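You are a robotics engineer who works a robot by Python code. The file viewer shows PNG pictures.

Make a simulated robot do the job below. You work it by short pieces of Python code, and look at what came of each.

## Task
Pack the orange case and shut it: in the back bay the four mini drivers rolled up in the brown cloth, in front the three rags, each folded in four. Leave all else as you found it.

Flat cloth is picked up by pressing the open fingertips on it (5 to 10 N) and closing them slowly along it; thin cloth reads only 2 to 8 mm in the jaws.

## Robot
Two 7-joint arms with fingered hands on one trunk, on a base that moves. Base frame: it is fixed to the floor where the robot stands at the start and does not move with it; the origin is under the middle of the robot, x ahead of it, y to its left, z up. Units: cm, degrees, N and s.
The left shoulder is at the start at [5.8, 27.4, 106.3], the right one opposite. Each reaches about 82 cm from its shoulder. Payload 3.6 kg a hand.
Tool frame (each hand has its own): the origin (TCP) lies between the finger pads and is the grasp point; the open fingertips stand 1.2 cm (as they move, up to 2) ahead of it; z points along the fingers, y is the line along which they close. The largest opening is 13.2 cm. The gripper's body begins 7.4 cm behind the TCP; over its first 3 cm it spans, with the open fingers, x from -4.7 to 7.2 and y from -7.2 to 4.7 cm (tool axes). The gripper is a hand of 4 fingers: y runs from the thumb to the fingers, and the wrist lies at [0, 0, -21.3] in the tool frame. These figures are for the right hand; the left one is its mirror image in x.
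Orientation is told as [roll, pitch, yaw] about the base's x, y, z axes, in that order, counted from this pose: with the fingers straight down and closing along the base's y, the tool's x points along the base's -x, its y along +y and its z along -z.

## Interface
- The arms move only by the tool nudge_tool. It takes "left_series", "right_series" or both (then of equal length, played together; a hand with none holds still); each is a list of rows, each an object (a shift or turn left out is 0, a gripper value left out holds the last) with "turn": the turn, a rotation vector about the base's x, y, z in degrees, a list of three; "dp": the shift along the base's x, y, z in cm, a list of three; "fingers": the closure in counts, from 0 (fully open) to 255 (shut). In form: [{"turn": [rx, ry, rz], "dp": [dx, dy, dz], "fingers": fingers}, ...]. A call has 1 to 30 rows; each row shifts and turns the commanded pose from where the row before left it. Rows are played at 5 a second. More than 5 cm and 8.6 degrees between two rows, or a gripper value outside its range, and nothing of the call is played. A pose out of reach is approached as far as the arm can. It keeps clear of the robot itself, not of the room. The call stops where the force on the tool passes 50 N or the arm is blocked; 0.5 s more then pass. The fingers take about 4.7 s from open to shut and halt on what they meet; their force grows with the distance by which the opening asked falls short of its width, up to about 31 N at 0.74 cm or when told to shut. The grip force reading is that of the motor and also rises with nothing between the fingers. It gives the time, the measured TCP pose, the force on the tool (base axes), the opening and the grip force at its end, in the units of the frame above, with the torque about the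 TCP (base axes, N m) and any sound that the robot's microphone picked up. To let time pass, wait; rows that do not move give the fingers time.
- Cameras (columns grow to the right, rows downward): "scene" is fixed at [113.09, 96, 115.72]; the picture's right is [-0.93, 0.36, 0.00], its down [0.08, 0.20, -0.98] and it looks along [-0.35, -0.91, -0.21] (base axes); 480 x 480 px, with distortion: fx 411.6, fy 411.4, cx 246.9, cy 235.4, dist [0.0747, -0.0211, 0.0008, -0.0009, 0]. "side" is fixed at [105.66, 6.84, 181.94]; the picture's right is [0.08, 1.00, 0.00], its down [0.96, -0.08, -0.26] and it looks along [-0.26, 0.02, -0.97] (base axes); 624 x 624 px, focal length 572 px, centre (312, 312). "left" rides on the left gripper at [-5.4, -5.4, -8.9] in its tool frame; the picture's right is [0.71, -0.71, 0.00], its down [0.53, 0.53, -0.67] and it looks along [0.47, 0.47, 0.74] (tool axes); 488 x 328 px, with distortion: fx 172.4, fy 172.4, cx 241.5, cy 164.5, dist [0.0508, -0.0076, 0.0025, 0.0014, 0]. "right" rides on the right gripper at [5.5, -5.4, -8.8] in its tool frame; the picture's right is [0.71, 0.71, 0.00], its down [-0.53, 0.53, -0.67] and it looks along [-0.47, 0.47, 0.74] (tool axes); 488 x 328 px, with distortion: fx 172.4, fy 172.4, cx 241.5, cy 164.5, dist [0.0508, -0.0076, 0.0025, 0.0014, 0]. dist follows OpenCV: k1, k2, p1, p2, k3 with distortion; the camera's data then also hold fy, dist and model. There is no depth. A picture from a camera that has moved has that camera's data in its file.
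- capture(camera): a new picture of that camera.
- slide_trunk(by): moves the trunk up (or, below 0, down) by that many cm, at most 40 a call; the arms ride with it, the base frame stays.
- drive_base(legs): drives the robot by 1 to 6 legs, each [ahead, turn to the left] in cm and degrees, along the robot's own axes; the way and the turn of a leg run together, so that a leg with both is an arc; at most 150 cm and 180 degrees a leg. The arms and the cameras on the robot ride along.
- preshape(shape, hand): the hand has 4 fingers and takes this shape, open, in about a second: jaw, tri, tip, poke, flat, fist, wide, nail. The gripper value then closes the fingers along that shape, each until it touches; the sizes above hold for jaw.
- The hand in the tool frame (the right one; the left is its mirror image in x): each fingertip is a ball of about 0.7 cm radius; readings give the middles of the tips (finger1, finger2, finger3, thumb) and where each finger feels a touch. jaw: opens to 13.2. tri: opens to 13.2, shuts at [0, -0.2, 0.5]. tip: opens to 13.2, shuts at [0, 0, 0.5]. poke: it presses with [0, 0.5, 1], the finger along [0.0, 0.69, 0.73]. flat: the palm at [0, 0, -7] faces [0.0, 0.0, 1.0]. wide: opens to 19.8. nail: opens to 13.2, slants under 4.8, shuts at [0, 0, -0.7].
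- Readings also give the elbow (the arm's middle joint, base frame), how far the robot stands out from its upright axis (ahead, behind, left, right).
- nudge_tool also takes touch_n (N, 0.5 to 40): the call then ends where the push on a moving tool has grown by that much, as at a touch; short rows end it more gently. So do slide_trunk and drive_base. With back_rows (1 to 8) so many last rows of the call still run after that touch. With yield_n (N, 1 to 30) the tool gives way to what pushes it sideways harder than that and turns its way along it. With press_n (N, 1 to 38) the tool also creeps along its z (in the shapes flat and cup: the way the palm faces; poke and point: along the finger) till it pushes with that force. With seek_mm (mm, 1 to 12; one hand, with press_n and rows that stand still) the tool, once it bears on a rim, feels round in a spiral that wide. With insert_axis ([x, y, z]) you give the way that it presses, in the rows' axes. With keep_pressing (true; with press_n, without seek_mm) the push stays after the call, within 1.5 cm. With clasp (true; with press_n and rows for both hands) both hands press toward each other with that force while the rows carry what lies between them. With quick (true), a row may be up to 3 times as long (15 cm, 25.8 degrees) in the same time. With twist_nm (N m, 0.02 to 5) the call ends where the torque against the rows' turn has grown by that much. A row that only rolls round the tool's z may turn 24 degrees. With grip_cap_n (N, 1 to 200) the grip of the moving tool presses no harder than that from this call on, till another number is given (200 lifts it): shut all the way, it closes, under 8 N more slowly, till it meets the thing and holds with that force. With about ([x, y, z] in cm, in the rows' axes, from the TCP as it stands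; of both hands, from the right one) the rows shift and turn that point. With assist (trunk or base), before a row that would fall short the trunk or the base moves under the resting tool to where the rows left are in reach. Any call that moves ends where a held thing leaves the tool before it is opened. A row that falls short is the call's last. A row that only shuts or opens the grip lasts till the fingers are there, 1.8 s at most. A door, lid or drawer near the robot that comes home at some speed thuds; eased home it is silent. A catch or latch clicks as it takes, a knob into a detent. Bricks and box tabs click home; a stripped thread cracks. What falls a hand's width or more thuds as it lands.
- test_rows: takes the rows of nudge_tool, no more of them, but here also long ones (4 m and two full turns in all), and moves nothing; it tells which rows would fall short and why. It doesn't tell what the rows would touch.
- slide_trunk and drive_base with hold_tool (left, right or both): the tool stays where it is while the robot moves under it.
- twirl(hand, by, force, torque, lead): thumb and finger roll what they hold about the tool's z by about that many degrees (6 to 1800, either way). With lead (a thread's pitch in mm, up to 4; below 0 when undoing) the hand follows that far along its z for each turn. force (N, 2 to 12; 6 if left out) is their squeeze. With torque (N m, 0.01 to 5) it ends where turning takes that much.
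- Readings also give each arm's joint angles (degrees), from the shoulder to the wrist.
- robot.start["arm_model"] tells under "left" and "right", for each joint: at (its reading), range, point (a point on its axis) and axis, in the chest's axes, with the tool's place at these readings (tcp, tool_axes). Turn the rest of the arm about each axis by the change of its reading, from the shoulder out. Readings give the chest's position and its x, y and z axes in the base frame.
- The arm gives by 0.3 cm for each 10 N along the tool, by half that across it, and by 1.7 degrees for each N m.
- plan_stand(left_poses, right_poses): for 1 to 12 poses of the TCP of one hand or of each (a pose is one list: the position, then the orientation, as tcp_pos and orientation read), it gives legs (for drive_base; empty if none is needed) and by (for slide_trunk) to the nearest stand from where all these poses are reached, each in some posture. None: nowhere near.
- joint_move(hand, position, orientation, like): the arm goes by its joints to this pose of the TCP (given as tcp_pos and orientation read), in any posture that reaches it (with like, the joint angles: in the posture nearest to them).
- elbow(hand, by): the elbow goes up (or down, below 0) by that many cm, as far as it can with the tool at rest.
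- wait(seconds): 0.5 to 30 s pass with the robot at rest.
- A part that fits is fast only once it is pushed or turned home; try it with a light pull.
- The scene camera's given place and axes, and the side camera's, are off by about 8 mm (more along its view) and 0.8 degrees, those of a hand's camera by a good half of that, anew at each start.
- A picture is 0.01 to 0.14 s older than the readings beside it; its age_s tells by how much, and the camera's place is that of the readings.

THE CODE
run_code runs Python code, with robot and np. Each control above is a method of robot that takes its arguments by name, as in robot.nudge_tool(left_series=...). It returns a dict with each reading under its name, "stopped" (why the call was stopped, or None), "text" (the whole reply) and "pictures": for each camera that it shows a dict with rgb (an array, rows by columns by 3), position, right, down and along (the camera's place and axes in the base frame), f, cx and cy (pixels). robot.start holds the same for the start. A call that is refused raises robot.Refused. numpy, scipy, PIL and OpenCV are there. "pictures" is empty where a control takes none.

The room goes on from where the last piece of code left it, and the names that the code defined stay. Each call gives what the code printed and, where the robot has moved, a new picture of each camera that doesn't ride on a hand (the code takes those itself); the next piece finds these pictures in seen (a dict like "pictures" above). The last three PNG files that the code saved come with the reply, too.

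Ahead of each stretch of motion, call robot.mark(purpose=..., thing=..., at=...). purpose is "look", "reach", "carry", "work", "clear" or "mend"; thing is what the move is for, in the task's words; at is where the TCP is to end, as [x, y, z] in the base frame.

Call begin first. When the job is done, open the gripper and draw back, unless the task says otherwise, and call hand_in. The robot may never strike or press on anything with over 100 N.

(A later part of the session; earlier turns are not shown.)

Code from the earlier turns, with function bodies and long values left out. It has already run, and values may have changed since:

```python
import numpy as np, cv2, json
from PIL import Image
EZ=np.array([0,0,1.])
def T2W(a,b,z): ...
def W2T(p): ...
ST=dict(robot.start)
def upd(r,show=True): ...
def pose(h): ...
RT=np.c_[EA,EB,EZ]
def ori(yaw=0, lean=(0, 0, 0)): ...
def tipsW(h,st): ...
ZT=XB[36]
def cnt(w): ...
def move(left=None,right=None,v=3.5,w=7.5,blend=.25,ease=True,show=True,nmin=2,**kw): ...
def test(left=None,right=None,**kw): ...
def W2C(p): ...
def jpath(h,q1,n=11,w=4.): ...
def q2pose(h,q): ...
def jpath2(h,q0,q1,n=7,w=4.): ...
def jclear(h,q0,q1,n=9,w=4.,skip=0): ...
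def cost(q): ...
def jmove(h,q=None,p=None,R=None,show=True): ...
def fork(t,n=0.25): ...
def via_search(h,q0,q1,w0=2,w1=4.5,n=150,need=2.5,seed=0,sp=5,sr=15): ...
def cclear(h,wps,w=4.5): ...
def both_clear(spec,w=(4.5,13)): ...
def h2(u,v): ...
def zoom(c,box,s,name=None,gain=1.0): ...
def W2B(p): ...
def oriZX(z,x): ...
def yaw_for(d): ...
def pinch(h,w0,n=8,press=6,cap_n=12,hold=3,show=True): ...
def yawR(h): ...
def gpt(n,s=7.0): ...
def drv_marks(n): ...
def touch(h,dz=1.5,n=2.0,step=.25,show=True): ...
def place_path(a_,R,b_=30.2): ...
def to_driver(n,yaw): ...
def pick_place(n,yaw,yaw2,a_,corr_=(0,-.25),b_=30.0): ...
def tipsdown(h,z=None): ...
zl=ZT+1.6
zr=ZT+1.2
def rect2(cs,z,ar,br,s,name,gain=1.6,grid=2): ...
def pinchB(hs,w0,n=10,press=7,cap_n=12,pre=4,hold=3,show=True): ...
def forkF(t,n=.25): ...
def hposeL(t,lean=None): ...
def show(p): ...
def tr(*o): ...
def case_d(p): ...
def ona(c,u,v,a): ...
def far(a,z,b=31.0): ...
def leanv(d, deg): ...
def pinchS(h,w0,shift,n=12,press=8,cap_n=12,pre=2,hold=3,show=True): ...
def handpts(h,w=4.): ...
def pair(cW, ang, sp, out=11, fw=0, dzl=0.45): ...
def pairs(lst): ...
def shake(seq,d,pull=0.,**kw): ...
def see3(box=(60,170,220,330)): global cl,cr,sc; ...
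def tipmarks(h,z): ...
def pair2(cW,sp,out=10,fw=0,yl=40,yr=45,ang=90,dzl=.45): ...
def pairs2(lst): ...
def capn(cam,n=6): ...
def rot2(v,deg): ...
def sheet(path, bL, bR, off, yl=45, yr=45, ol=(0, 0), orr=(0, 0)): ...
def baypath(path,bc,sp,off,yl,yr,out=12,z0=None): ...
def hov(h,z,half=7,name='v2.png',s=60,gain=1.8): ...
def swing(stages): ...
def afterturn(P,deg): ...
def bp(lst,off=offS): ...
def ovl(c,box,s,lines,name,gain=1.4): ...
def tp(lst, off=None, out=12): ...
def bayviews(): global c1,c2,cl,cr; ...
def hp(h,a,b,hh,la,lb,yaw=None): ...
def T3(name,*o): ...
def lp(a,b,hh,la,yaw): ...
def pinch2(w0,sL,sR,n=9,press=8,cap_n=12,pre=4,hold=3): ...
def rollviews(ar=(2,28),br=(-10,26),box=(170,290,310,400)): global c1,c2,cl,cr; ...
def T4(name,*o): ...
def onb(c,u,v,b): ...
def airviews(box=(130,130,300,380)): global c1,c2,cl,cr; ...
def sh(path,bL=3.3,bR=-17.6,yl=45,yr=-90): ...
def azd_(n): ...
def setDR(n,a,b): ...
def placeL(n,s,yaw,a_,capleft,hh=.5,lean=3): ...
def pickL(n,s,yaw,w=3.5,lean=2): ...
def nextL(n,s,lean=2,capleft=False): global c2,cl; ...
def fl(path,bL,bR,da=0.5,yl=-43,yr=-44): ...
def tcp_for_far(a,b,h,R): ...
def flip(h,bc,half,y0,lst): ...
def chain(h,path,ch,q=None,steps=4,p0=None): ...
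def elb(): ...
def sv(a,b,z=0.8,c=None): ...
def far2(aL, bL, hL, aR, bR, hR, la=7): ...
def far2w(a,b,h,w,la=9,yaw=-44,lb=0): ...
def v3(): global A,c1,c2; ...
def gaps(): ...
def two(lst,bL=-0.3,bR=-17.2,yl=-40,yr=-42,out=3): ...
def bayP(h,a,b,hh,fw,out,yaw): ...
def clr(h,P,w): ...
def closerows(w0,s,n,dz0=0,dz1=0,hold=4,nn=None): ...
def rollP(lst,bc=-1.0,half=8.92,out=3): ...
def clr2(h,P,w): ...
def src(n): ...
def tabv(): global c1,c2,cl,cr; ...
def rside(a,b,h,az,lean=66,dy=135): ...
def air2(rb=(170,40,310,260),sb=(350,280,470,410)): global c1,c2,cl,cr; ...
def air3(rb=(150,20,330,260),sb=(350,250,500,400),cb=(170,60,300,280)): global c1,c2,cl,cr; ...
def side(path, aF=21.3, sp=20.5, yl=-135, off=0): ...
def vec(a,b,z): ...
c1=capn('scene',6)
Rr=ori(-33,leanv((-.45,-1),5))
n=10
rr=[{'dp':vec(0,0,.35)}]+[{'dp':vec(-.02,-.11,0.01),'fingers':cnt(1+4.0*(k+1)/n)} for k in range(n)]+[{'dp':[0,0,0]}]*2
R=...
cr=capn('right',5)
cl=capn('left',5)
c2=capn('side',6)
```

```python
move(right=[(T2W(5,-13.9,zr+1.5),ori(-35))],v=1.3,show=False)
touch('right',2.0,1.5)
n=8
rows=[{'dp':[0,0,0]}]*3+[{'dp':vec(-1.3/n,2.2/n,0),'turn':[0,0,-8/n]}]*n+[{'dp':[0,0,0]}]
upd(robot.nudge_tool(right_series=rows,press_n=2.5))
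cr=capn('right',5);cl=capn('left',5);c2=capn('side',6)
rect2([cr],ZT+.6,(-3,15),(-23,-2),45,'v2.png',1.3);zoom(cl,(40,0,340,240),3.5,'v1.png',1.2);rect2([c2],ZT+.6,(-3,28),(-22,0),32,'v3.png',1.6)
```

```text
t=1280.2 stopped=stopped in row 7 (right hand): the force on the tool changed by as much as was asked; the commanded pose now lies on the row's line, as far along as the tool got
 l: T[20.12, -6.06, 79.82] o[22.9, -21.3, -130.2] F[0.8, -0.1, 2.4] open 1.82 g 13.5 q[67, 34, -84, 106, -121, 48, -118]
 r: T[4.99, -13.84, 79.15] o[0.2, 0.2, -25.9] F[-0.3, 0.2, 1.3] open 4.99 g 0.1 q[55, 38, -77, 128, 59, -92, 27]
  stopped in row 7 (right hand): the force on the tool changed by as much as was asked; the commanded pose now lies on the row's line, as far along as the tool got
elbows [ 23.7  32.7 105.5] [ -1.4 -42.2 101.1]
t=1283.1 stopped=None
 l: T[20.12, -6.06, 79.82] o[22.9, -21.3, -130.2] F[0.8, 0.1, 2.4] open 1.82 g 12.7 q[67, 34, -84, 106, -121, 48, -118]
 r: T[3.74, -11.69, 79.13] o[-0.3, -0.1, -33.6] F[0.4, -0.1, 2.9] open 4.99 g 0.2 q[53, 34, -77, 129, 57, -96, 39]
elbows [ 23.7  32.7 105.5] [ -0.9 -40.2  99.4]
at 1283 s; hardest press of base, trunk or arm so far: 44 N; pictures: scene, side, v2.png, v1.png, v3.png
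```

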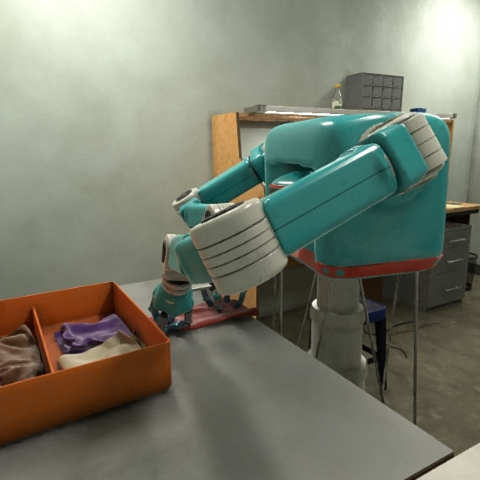

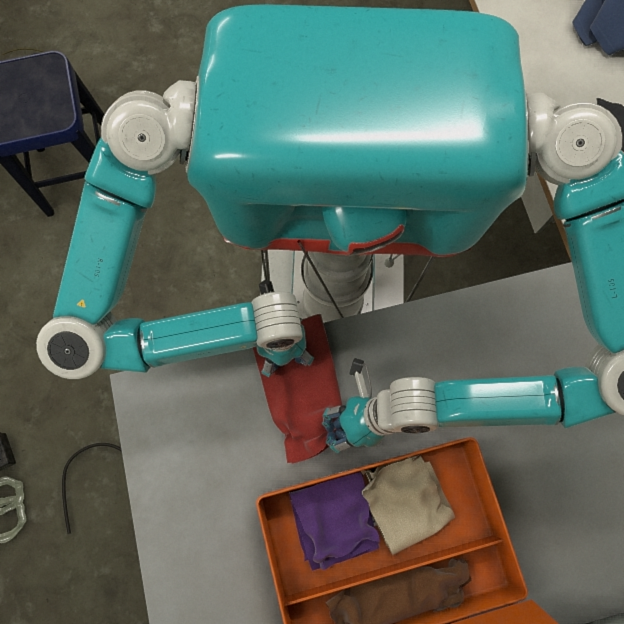

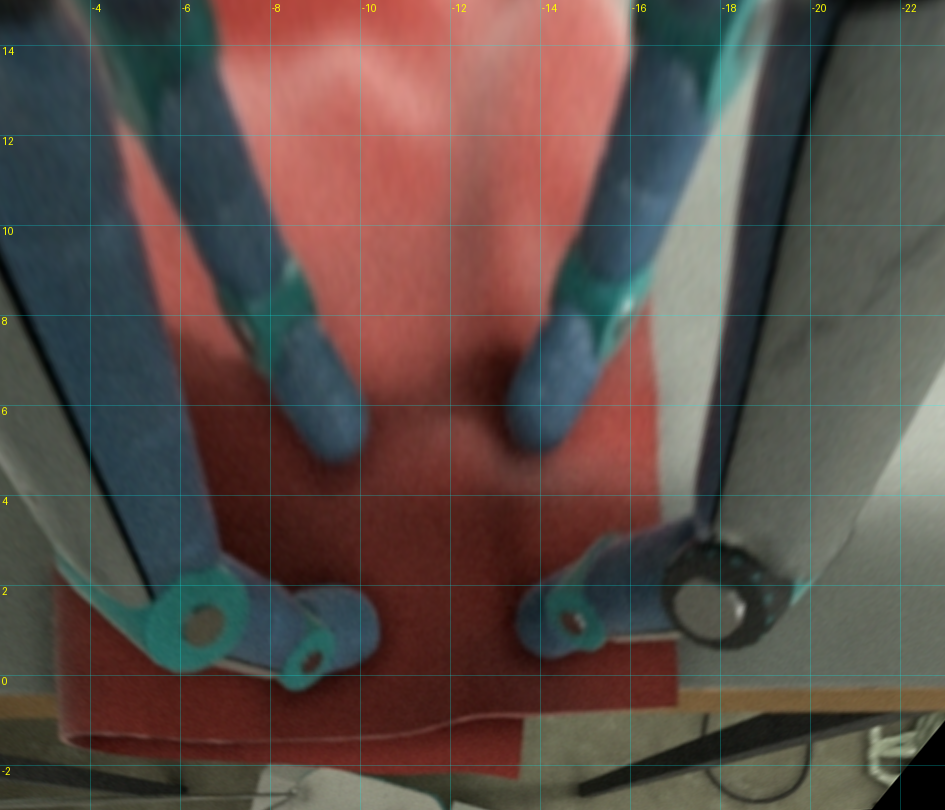

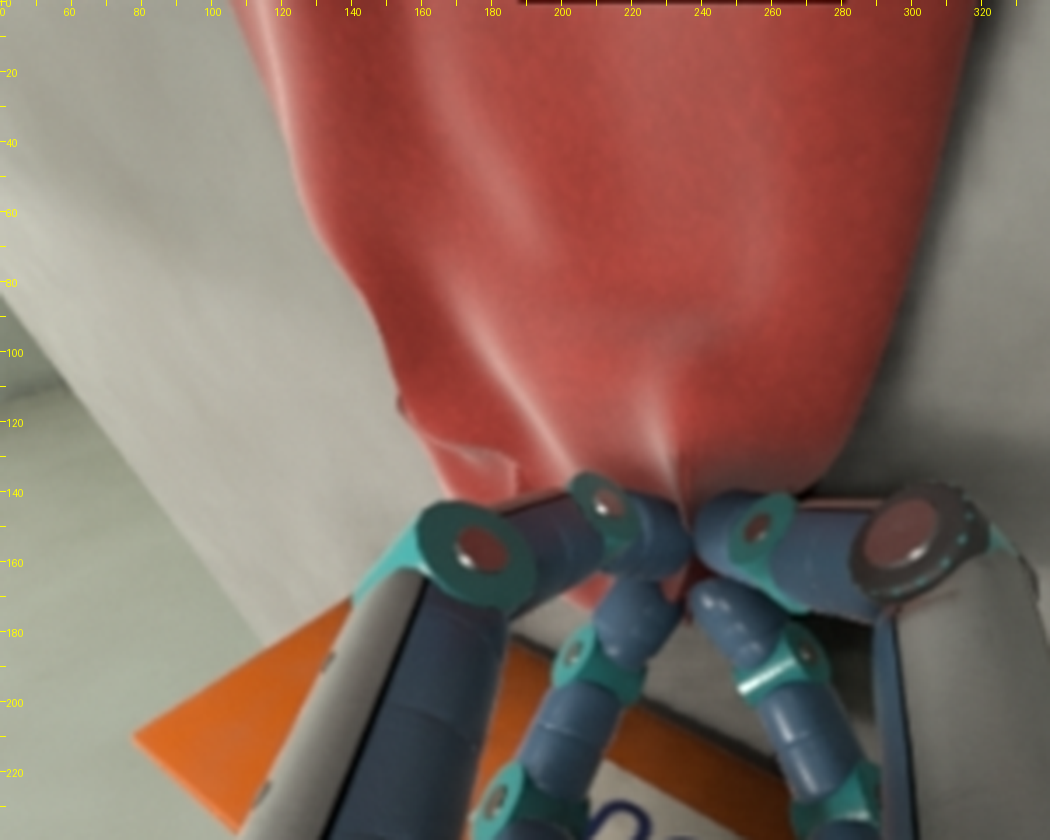

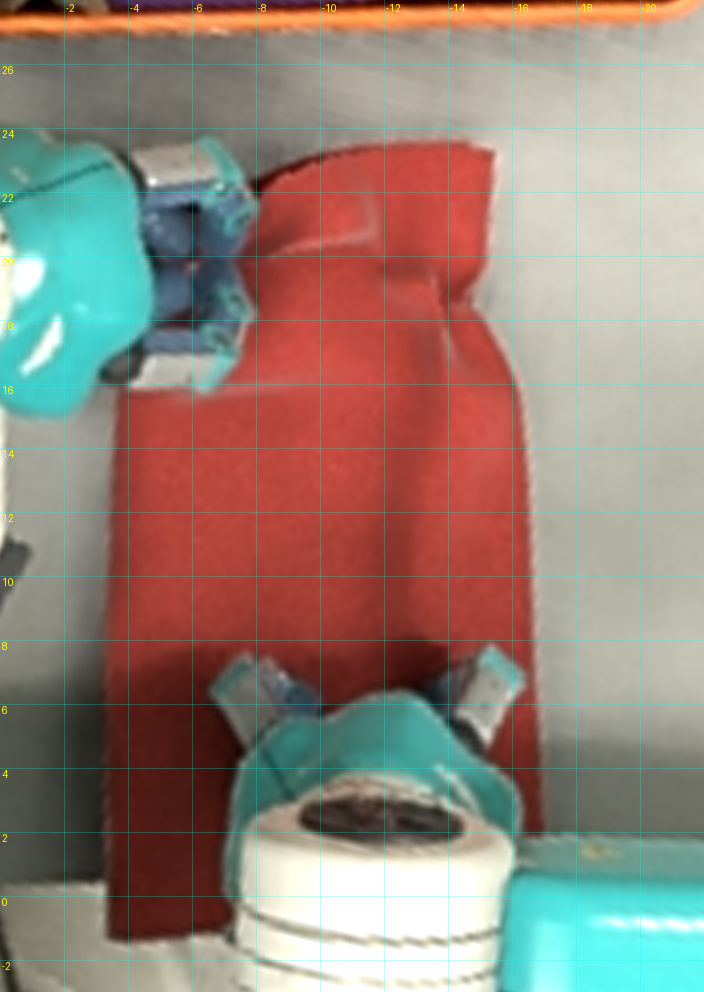

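```python
Rr=ori(-41,leanv((0,-1),17))
tl=np.array([[-3.15,0,.5],[0,-3.15,.5],[3.15,0,.5],[0,3.15,.5]])@Rr.T
o=np.argsort(tl[:,2])[:2];m=tl[o].mean(0);print((RT.T@tl.T).T.round(2))
Pm=T2W(4.6,-16.1,ZT+.6)
R=[(T2W(3.9,-12.2,zr+1.6),ori(-42,leanv((0,-1),5))),(Pm-m+EZ*1.1,Rr)]
both_clear({'right':R},(1.9,5));r=test(None,R)
robot.mark(purpose='mend',thing='red rag, slide the top layer square',at=(Pm-m).round(1).tolist())
move(right=R,v=1.3,w=5,show=False)
touch('right',2.0,1.5)
for p in tipsW('right',ST): print((W2T(p)-[0,0,ZT]).round(1))
n=9
rows=[{'dp':[0,0,0]}]*3+[{'dp':vec(-1.0/n,2.7/n,0),'turn':[0,0,-8/n]}]*n+[{'dp':[0,0,0]}]
upd(robot.nudge_tool(right_series=rows,press_n=2.0))
for p in tipsW('right',ST): print((W2T(p)-[0,0,ZT]).round(1))
cr=capn('right',5);cl=capn('left',5);c2=capn('side',6)
rect2([cr],ZT+.6,(-4,15),(-21,0),45,'v2.png',1.3);zoom(cl,(40,0,340,240),3.5,'v1.png',1.2);rect2([c2],ZT+.6,(-3,28),(-22,0),32,'v3.png',1.6)
```

```text
[[ 2.38 -1.83 -1.08]
 [-2.07 -2.13 -1.17]
 [-2.38  2.12  0.13]
 [ 2.07  2.42  0.22]]
min hands, caseL, caseR, tableL, tableR [ 6.9  2.7 18.7  0.2  0.4]
5 rows: every row is in reach
right fingertips at the last pose, as now bent (base frame): [[82.9, 3.0, 80.8], [87.4, 4.0, 80.9], [88.2, -0.1, 79.6], [83.9, -1.2, 79.4]]
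t=1286.3 stopped=stopped in row 5 (right hand): the force on the tool changed by as much as was asked; the commanded pose now lies on the row's line, as far along as the tool got
 l: T[20.11, -6.07, 79.82] o[22.9, -21.3, -130.2] F[0.9, -0.1, 2.3] open 1.82 g 13.2 q[67, 34, -84, 106, -121, 48, -118]
 r: T[4.47, -14.09, 79.84] o[13.2, 11.0, -30.9] F[-0.1, 0.5, 0.2] open 5.11 g 0.0 q[45, 49, -68, 132, 63, -76, 22]
  stopped in row 5 (right hand): the force on the tool changed by as much as was asked; the commanded pose now lies on the row's line, as far along as the tool got
elbows [ 23.7  32.7 105.5] [ -7.5 -46.8 100.8]
[  2.1 -11.9   2.1]
[  6.7 -11.6   2.2]
[  6.8 -15.9   0.8]
[  2.4 -16.3   0.8]
t=1289.2 stopped=None
 l: T[20.12, -6.07, 79.82] o[22.9, -21.3, -130.2] F[0.8, -0.2, 2.5] open 1.82 g 12.9 q[67, 34, -84, 106, -121, 48, -118]
 r: T[3.41, -11.35, 79.81] o[12.9, 11.4, -38.9] F[0.1, 0.3, 0.3] open 4.99 g 0.0 q[44, 44, -69, 134, 56, -80, 35]
elbows [ 23.7  32.7 105.5] [ -6.9 -44.9  98.6]
[ 1.4 -8.9  2.1]
[ 5.9 -9.2  2.2]
[  5.5 -13.5   0.8]
[  1.1 -13.1   0.8]
at 1289 s; hardest press of base, trunk or arm so far: 44 N; pictures: scene, side, v2.png, v1.png, v3.png
```

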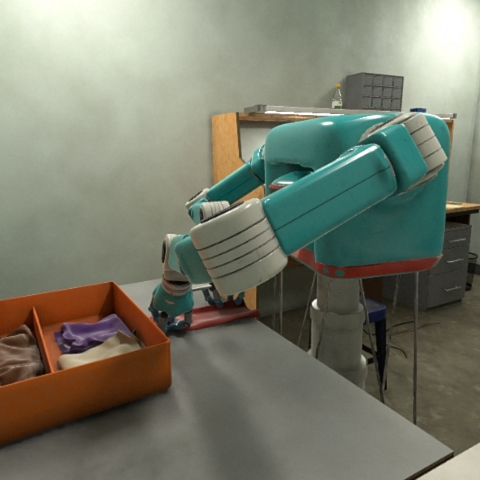

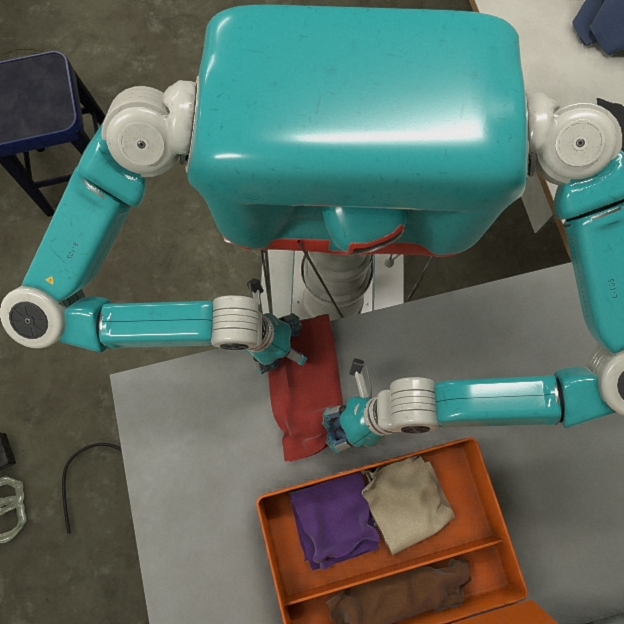

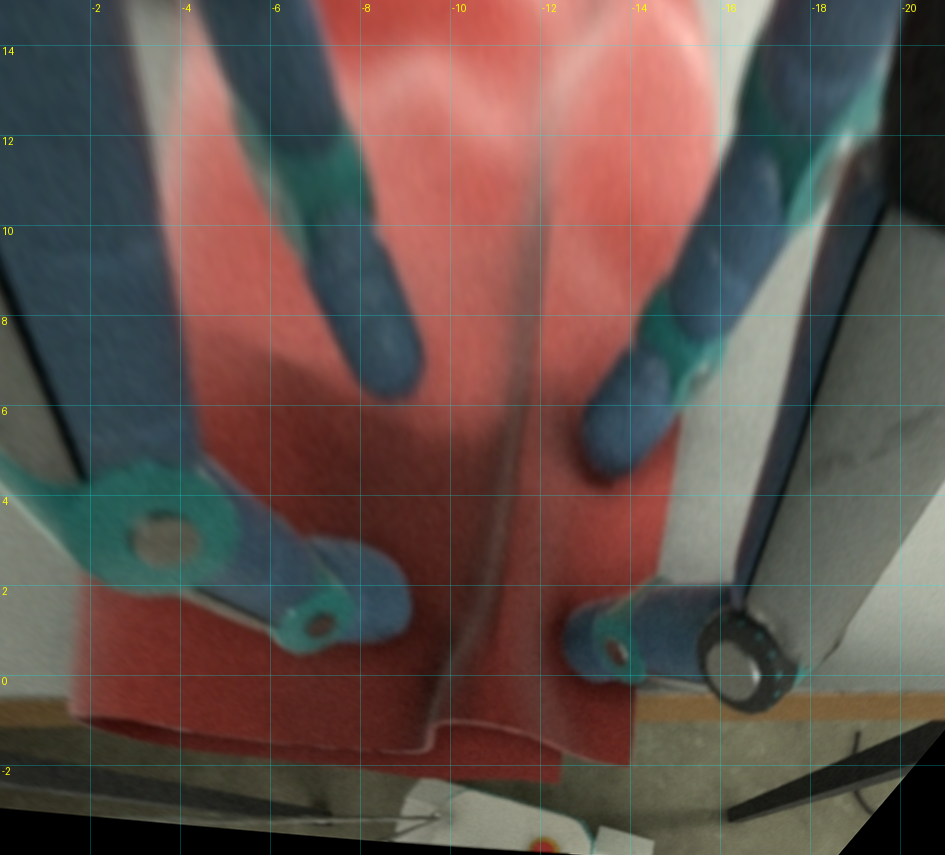

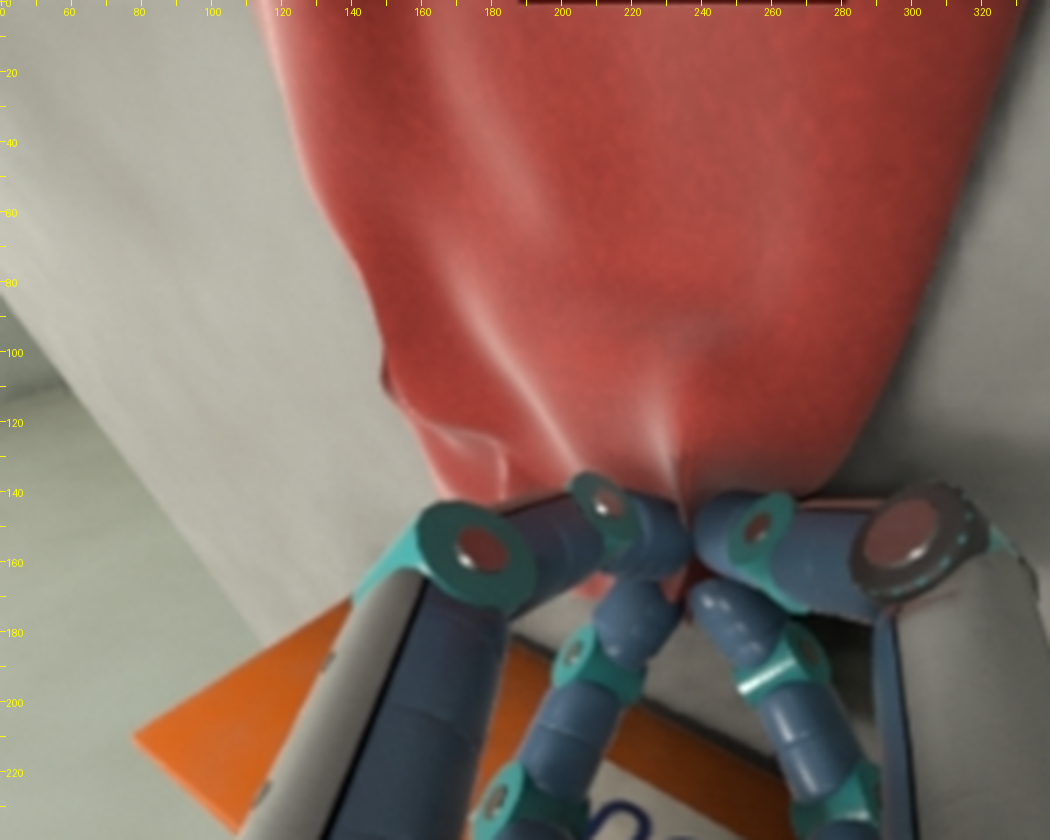

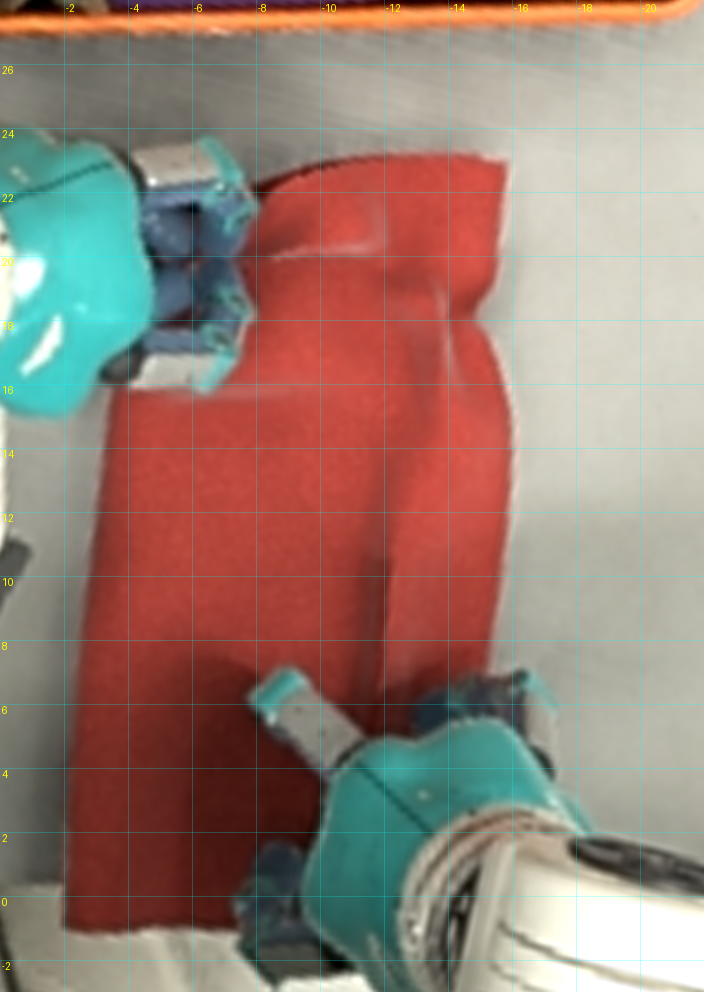

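```python
pr,Rr=pose('right');pl,Rl=pose('left')
R=[(pr+EZ*2.2,Rr),(T2W(12,-13.5,zr+5),ori(-47,leanv((0,-1),10)),3.8),(T2W(19.8,-13.2,zr+3.6),ori(-47,leanv((0,-1),5)))]
L=[(pl,Rl),(pl,ori(-135,leanv((0,1),34))),(T2W(20.15,-6.1,zl+.75),ori(-135,leanv((0,1),37)))]
both_clear({'left':L,'right':R},(1.9,3.8));r=test(L,R)
both_clear({'left':L+[L[-1]],'right':R+[(T2W(19.6,-11.6,zr+.3),ori(-47,leanv((0,-1),3)))]},(1.9,1.9))
robot.mark(purpose='reach',thing='red rag, open far corner',at=R[-1][0].round(1).tolist())
move(L,R,v=2.2,w=5)
cr=capn('right',5);cl=capn('left',5);c2=capn('side',6)
zoom(cr,(120,0,420,240),3.5,'v2.png',1.2);rect2([cr],ZT+.6,(12,28),(-20,-1),50,'v1.png',1.3);rect2([c2],ZT+.6,(-3,28),(-22,0),32,'v3.png',1.6)
```

```text
min hands, caseL, caseR, tableL, tableR [2.6 2.6 3.7 0.2 0.8]
8 rows: every row is in reach
left fingertips at the last pose, as now bent (base frame): [[99.4, 11.0, 80.4], [100.7, 11.0, 80.4], [100.5, 12.2, 79.6], [99.1, 12.0, 79.6]]
right fingertips at the last pose, as now bent (base frame): [[98.2, 6.6, 82.3], [102.7, 7.1, 82.3], [103.2, 2.7, 81.9], [98.8, 2.2, 81.9]]
min hands, caseL, caseR, tableL, tableR [1.3 2.6 3.6 0.2 0.2]
t=1291.9 stopped=None
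 l: T[20.21, -6.04, 80.2] o[28.0, -25.2, -132.3] F[0.8, 0.0, 1.8] open 1.79 g 12.9 q[63, 37, -83, 108, -125, 42, -118]
 r: T[19.81, -13.21, 82.59] o[3.7, 3.4, -37.7] F[0.0, 0.3, 0.1] open 3.82 g 0.1 q[63, 32, -66, 100, 70, -87, 17]
elbows [ 23.1  34.7 104.5] [  3.  -38.8 104.1]
at 1292 s; hardest press of base, trunk or arm so far: 44 N; pictures: scene, side, v2.png, v1.png, v3.png
```

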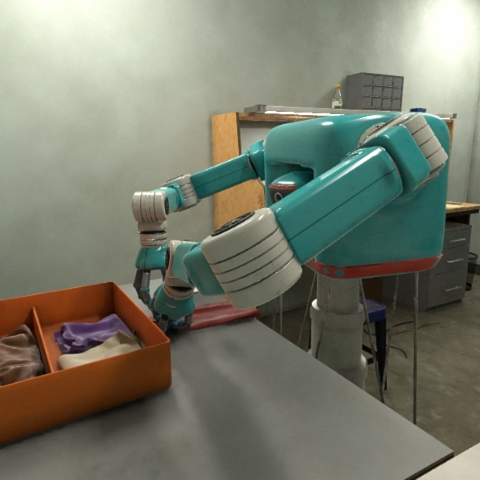

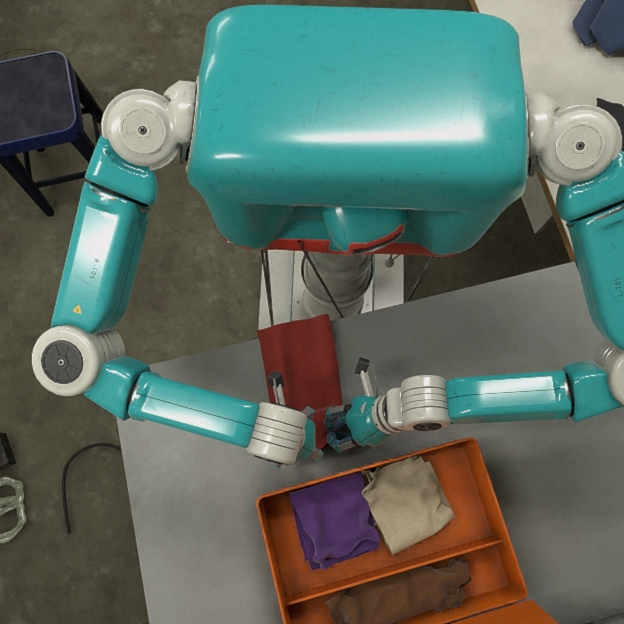

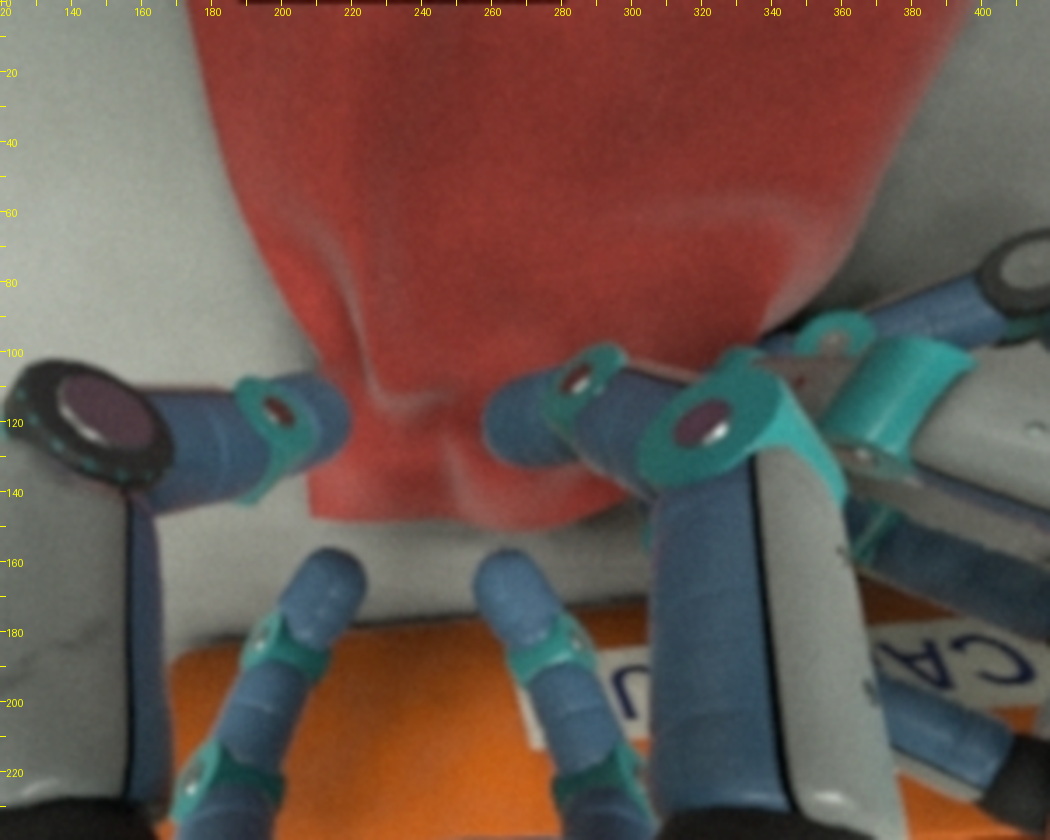

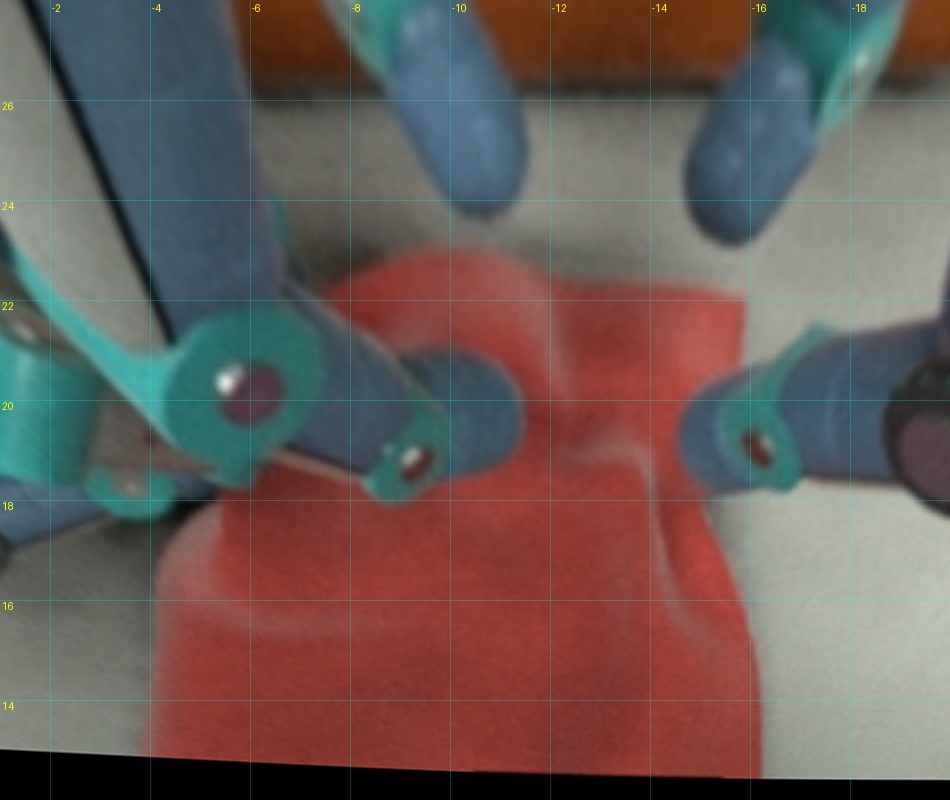

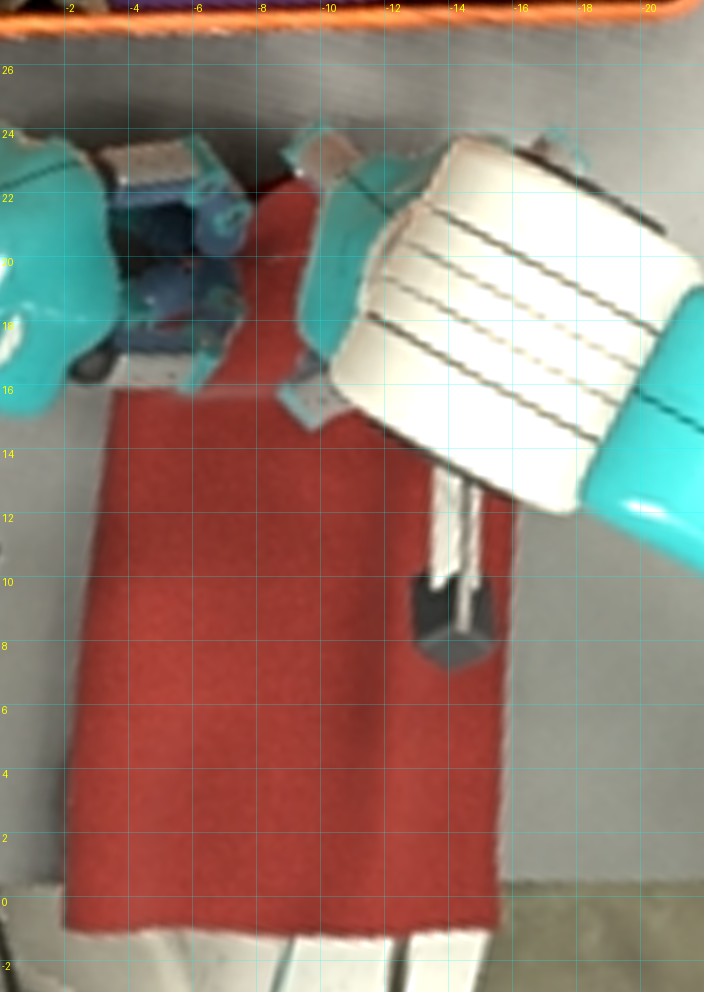

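```python
Rr=ori(-46,leanv((0,-1),2))
robot.mark(purpose='reach',thing='red rag, pinch open far corner',at=T2W(19.2,-11.8,zr).round(1).tolist())
move(right=[(T2W(19.85,-12.5,zr+1.4),Rr)],v=1.3,show=False)
touch('right',2.0,2.0)
for p in tipsW('right',ST): print((W2T(p)-[0,0,ZT]).round(1))
cr=capn('right',4);zoom(cr,(120,0,420,240),3.5,'v1.png',1.2)
pinchS('right',3.8,(-0.7,0.7),n=12,cap_n=13,press=8,pre=4);gaps()
cr=capn('right',5);cl=capn('left',5);c2=capn('side',6)
zoom(cr,(120,0,420,240),3.5,'v2.png',1.2);rect2([c2],ZT+.6,(-3,28),(-22,0),32,'v3.png',1.6)
```

```text
t=1294.9 stopped=stopped in row 7 (right hand): the force on the tool changed by as much as was asked; the commanded pose now lies on the row's line, as far along as the tool got
 l: T[20.2, -6.04, 80.2] o[28.0, -25.1, -132.3] F[0.7, 0.3, 1.8] open 1.79 g 12.9 q[63, 37, -83, 108, -125, 42, -118]
 r: T[19.81, -12.48, 79.18] o[1.3, 1.6, -37.1] F[0.2, 0.0, 1.8] open 3.84 g 0.0 q[62, 28, -70, 95, 67, -86, 17]
  stopped in row 7 (right hand): the force on the tool changed by as much as was asked; the commanded pose now lies on the row's line, as far along as the tool got
elbows [ 23.1  34.7 104.5] [  3.5 -37.  102.7]
[ 18.  -10.6   0.9]
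[ 21.6 -10.7   0.9]
[ 21.6 -14.2   0.7]
[ 17.9 -14.3   0.7]
t=1298.8 stopped=None
 l: T[20.19, -6.04, 80.22] o[28.0, -25.1, -132.3] F[0.8, 0.2, 1.8] open 1.79 g 12.9 q[63, 37, -83, 108, -125, 42, -118]
 r: T[19.23, -11.79, 78.82] o[1.5, 1.6, -37.1] F[1.6, -0.7, 7.7] open 1.93 g 12.9 q[62, 27, -70, 96, 66, -86, 18]
  left_mean force: [0.76, 0.26, 1.8]
  right_mean force: [1.69, -0.77, 7.95]
elbows [ 23.1  34.7 104.5] [  3.4 -36.8 102.3]
left opposite tips 1.7 2.01 open 1.79
right opposite tips 1.75 2.0 open 1.93
at 1299 s; hardest press of base, trunk or arm so far: 44 N; pictures: scene, side, v1.png, v2.png, v3.png
```

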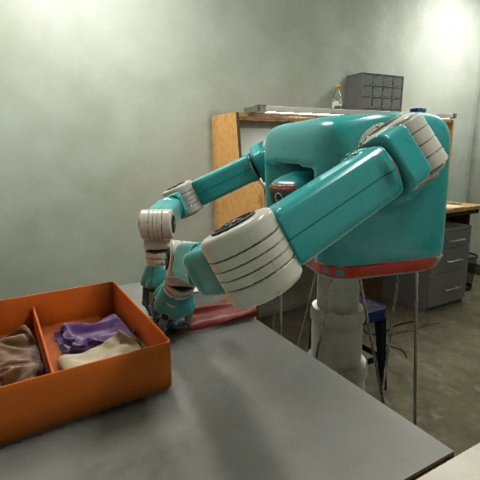

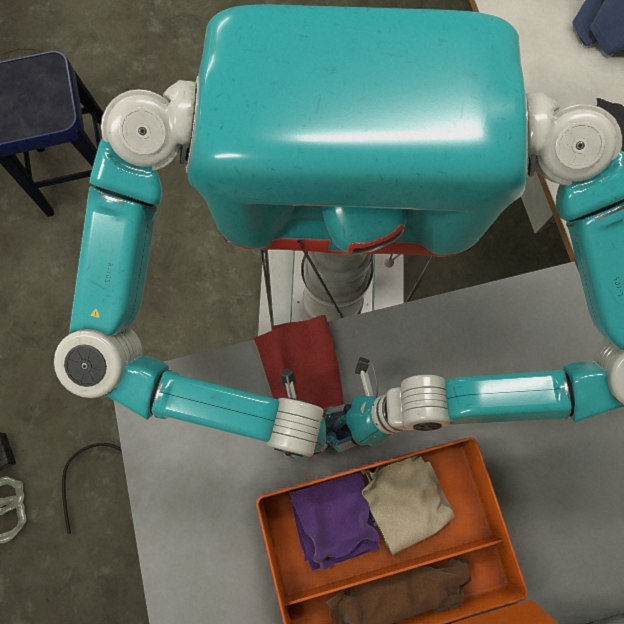

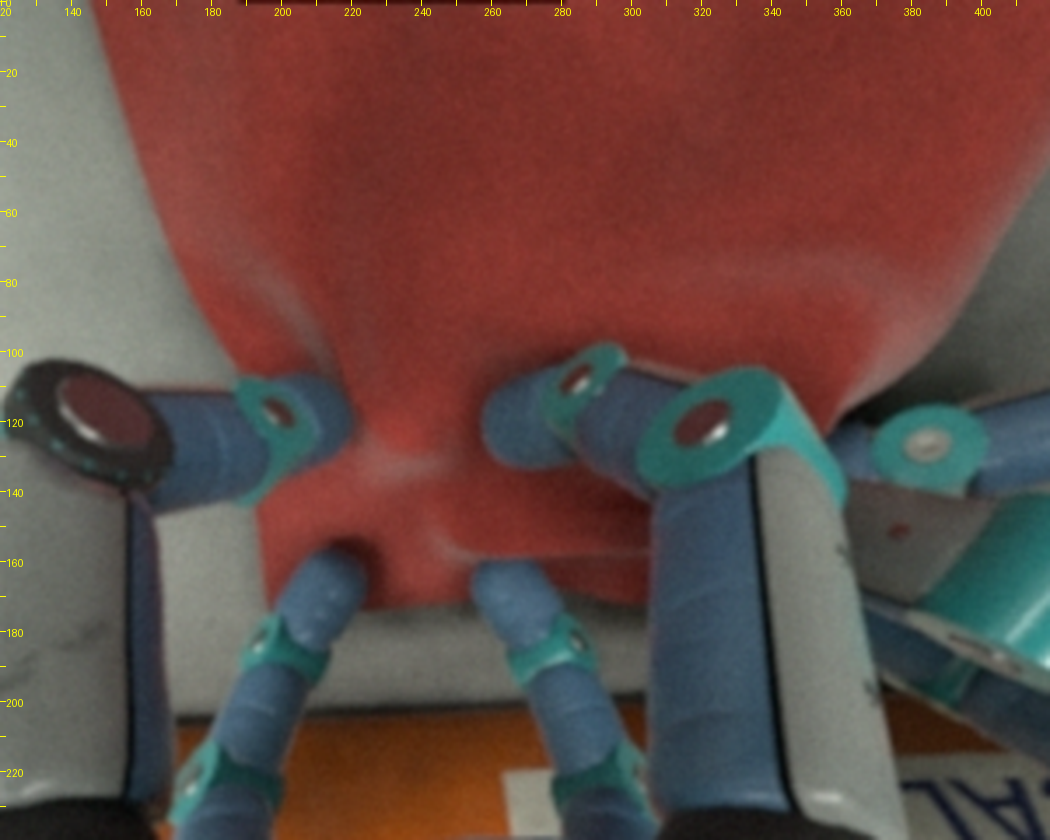

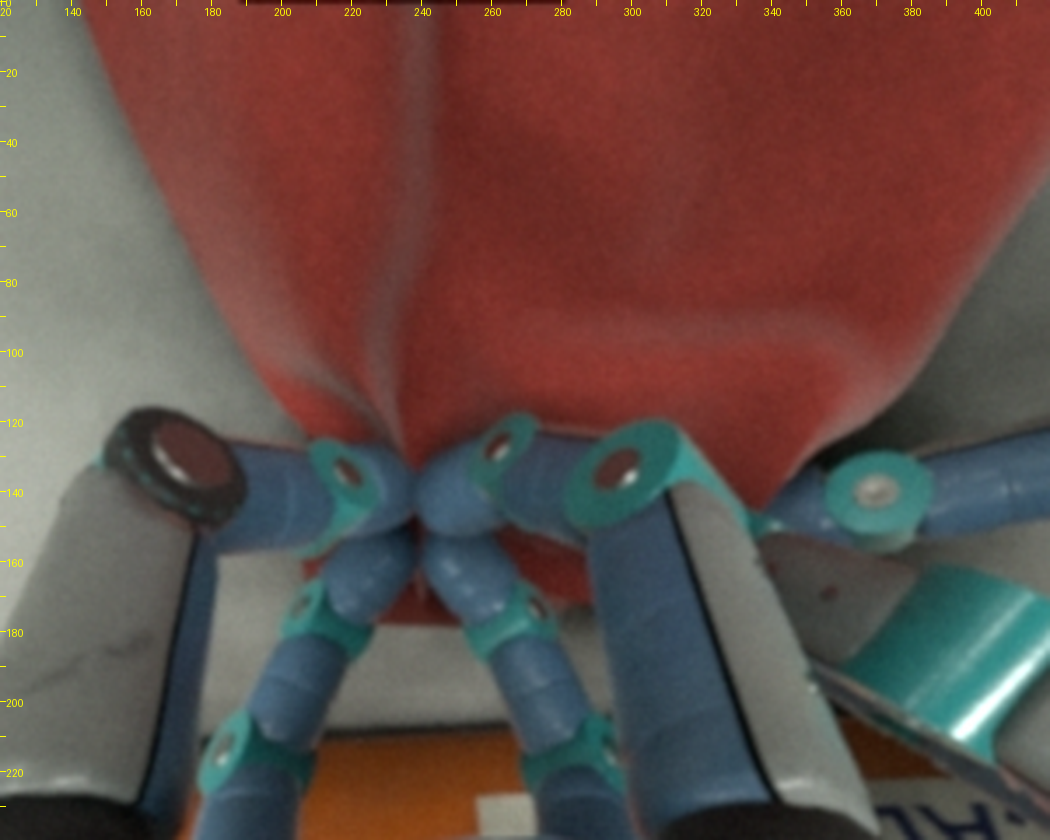

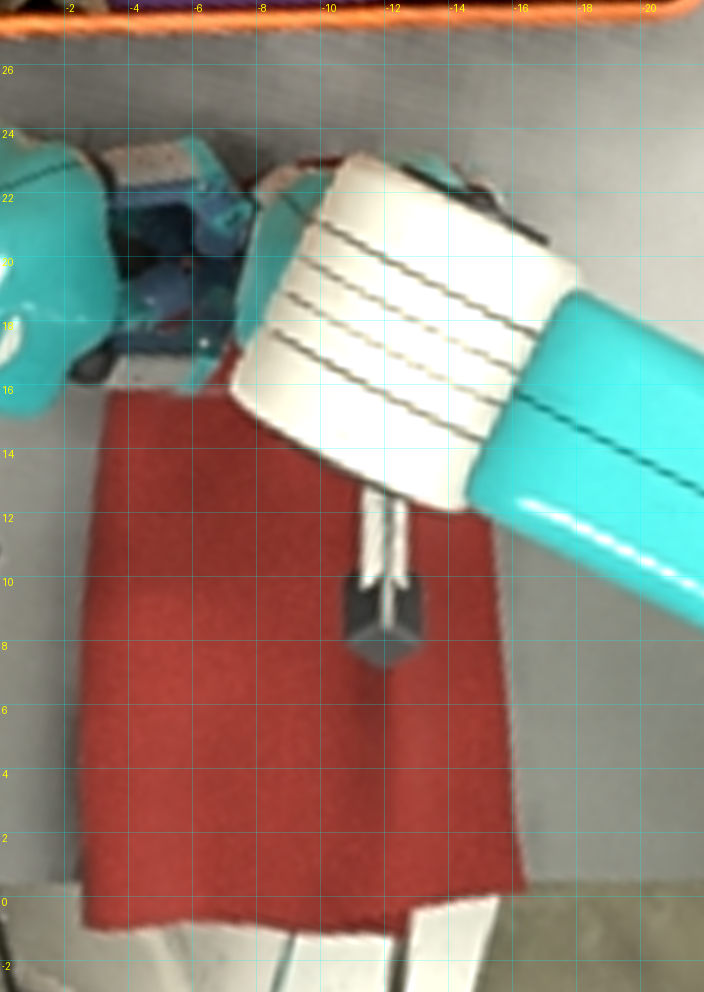

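```python
SP=5.9;offS=-0.65;YL,YR=-135,-45;OUT=20
def bp(lst,off=None):
    off=offS if off is None else off;L=[];R=[]
    for a,h,t,fw,b in lst:
        l,r_=baypath([(a,h,t,fw)],b,SP,off,YL,YR,out=OUT);L+=l;R+=r_
    return L,R
La,Ra=tp([(20.0,1.6,15,0,-9.0),(21.5,6,50,2,-9.2),(22.8,9.9,65,2,-9.4)],out=OUT)
La[0]=(La[0][0],ori(-135,leanv((0,1),30)));Ra[0]=(Ra[0][0],ori(-45,leanv((0,-1),10)))
Lb,Rb=tp([(27.5,10.9,50,4,-9.6)],out=OUT);Lc,Rc=bp([(5.5,10.3,20,6,-7),(11,9.4,15,10,-7),(15,9.2,25,16,-7),(19,10.3,45,27,-7),(14.3,11,85,14,-7)])
both_clear({'left':La+Lb+Lc,'right':Ra+Rb+Rc},(1.9,1.9));r=test(La+Lb+Lc,Ra+Rb+Rc)
both_clear({'left':La,'right':Ra},(1.9,1.9))
```

```text
min hands, caseL, caseR, tableL, tableR [1.  2.3 1.4 0.8 0.1]
15 rows: every row is in reach
left fingertips at the last pose, as now bent (base frame): [[121.0, 13.8, 91.4], [122.3, 14.0, 91.7], [122.0, 15.2, 91.3], [120.7, 15.0, 91.0]]
right fingertips at the last pose, as now bent (base frame): [[121.6, 9.4, 89.5], [122.8, 9.7, 89.7], [123.0, 8.5, 89.3], [121.8, 8.2, 88.9]]
min hands, caseL, caseR, tableL, tableR [1.2 2.4 2.8 0.8 0. ]
at 1299 s; hardest press of base, trunk or arm so far: 44 N; pictures: scene, side
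```

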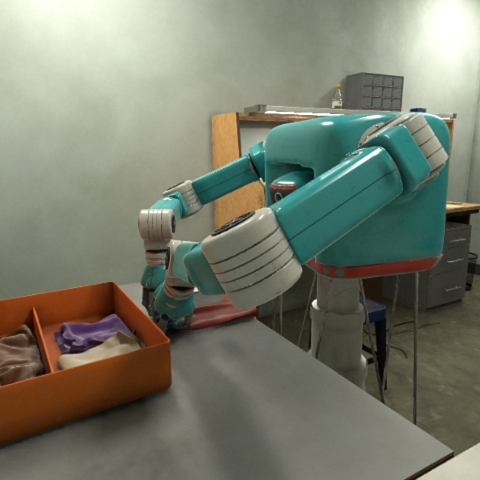

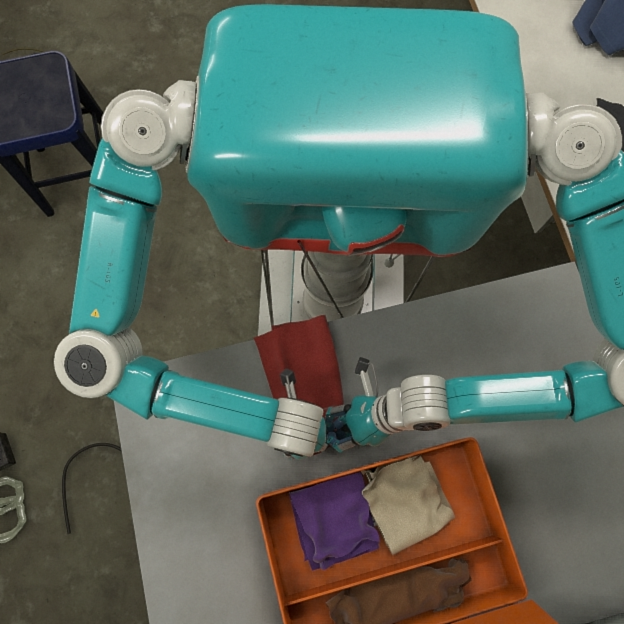

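```python
OUT=23
La,Ra=tp([(20.0,1.6,15,0,-9.0),(21.5,6,50,2,-9.2),(22.8,9.9,65,2,-9.4)],out=OUT)
La[0]=(La[0][0],ori(-135,leanv((0,1),33)));Ra[0]=(Ra[0][0],ori(-45,leanv((0,-1),11)))
both_clear({'left':La,'right':Ra},(1.9,1.9))
robot.mark(purpose='carry',thing='red rag, up to the rim of the case',at=La[-1][0].round(1).tolist())
move(La,Ra,v=1.4,w=4);gaps()
def tv():
    global c1,c2,cl,cr
    c1=capn('scene',6);c2=capn('side',6);cr=capn('right',5);cl=capn('left',5)
    zoom(c1,(60,240,260,380),5,'v1.png',1.6);rect2([c2],ZT+.6,(-3,45),(-24,4),22,'v3.png',1.6)
    A=zoom(cl,(40,0,448,250),2.4,None,1.3);B=zoom(cr,(40,0,448,250),2.4,None,1.3);M=Image.new('RGB',(A.width,A.height*2));M.paste(A,(0,0));M.paste(B,(0,A.height));M.save('v2.png')
tv()
```

```text
min hands, caseL, caseR, tableL, tableR [1.2 2.5 2.8 0.8 0. ]
t=1301.5 stopped=None
 l: T[23.09, -6.5, 89.98] o[18.2, -14.7, -128.4] F[0.7, 0.2, 1.7] open 1.63 g 12.5 q[81, 36, -79, 106, -104, 61, -121]
 r: T[22.51, -12.27, 87.98] o[18.0, 14.7, -33.3] F[-0.1, 0.3, 0.0] open 1.33 g 12.7 q[61, 36, -55, 98, 82, -80, 5]
elbows [ 25.4  30.5 113.5] [  1.5 -41.  104.3]
left opposite tips 1.7 2.0 open 1.63
right opposite tips 1.73 1.24 open 1.33
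at 1302 s; hardest press of base, trunk or arm so far: 44 N; pictures: scene, side, v1.png, v3.png, v2.png
```

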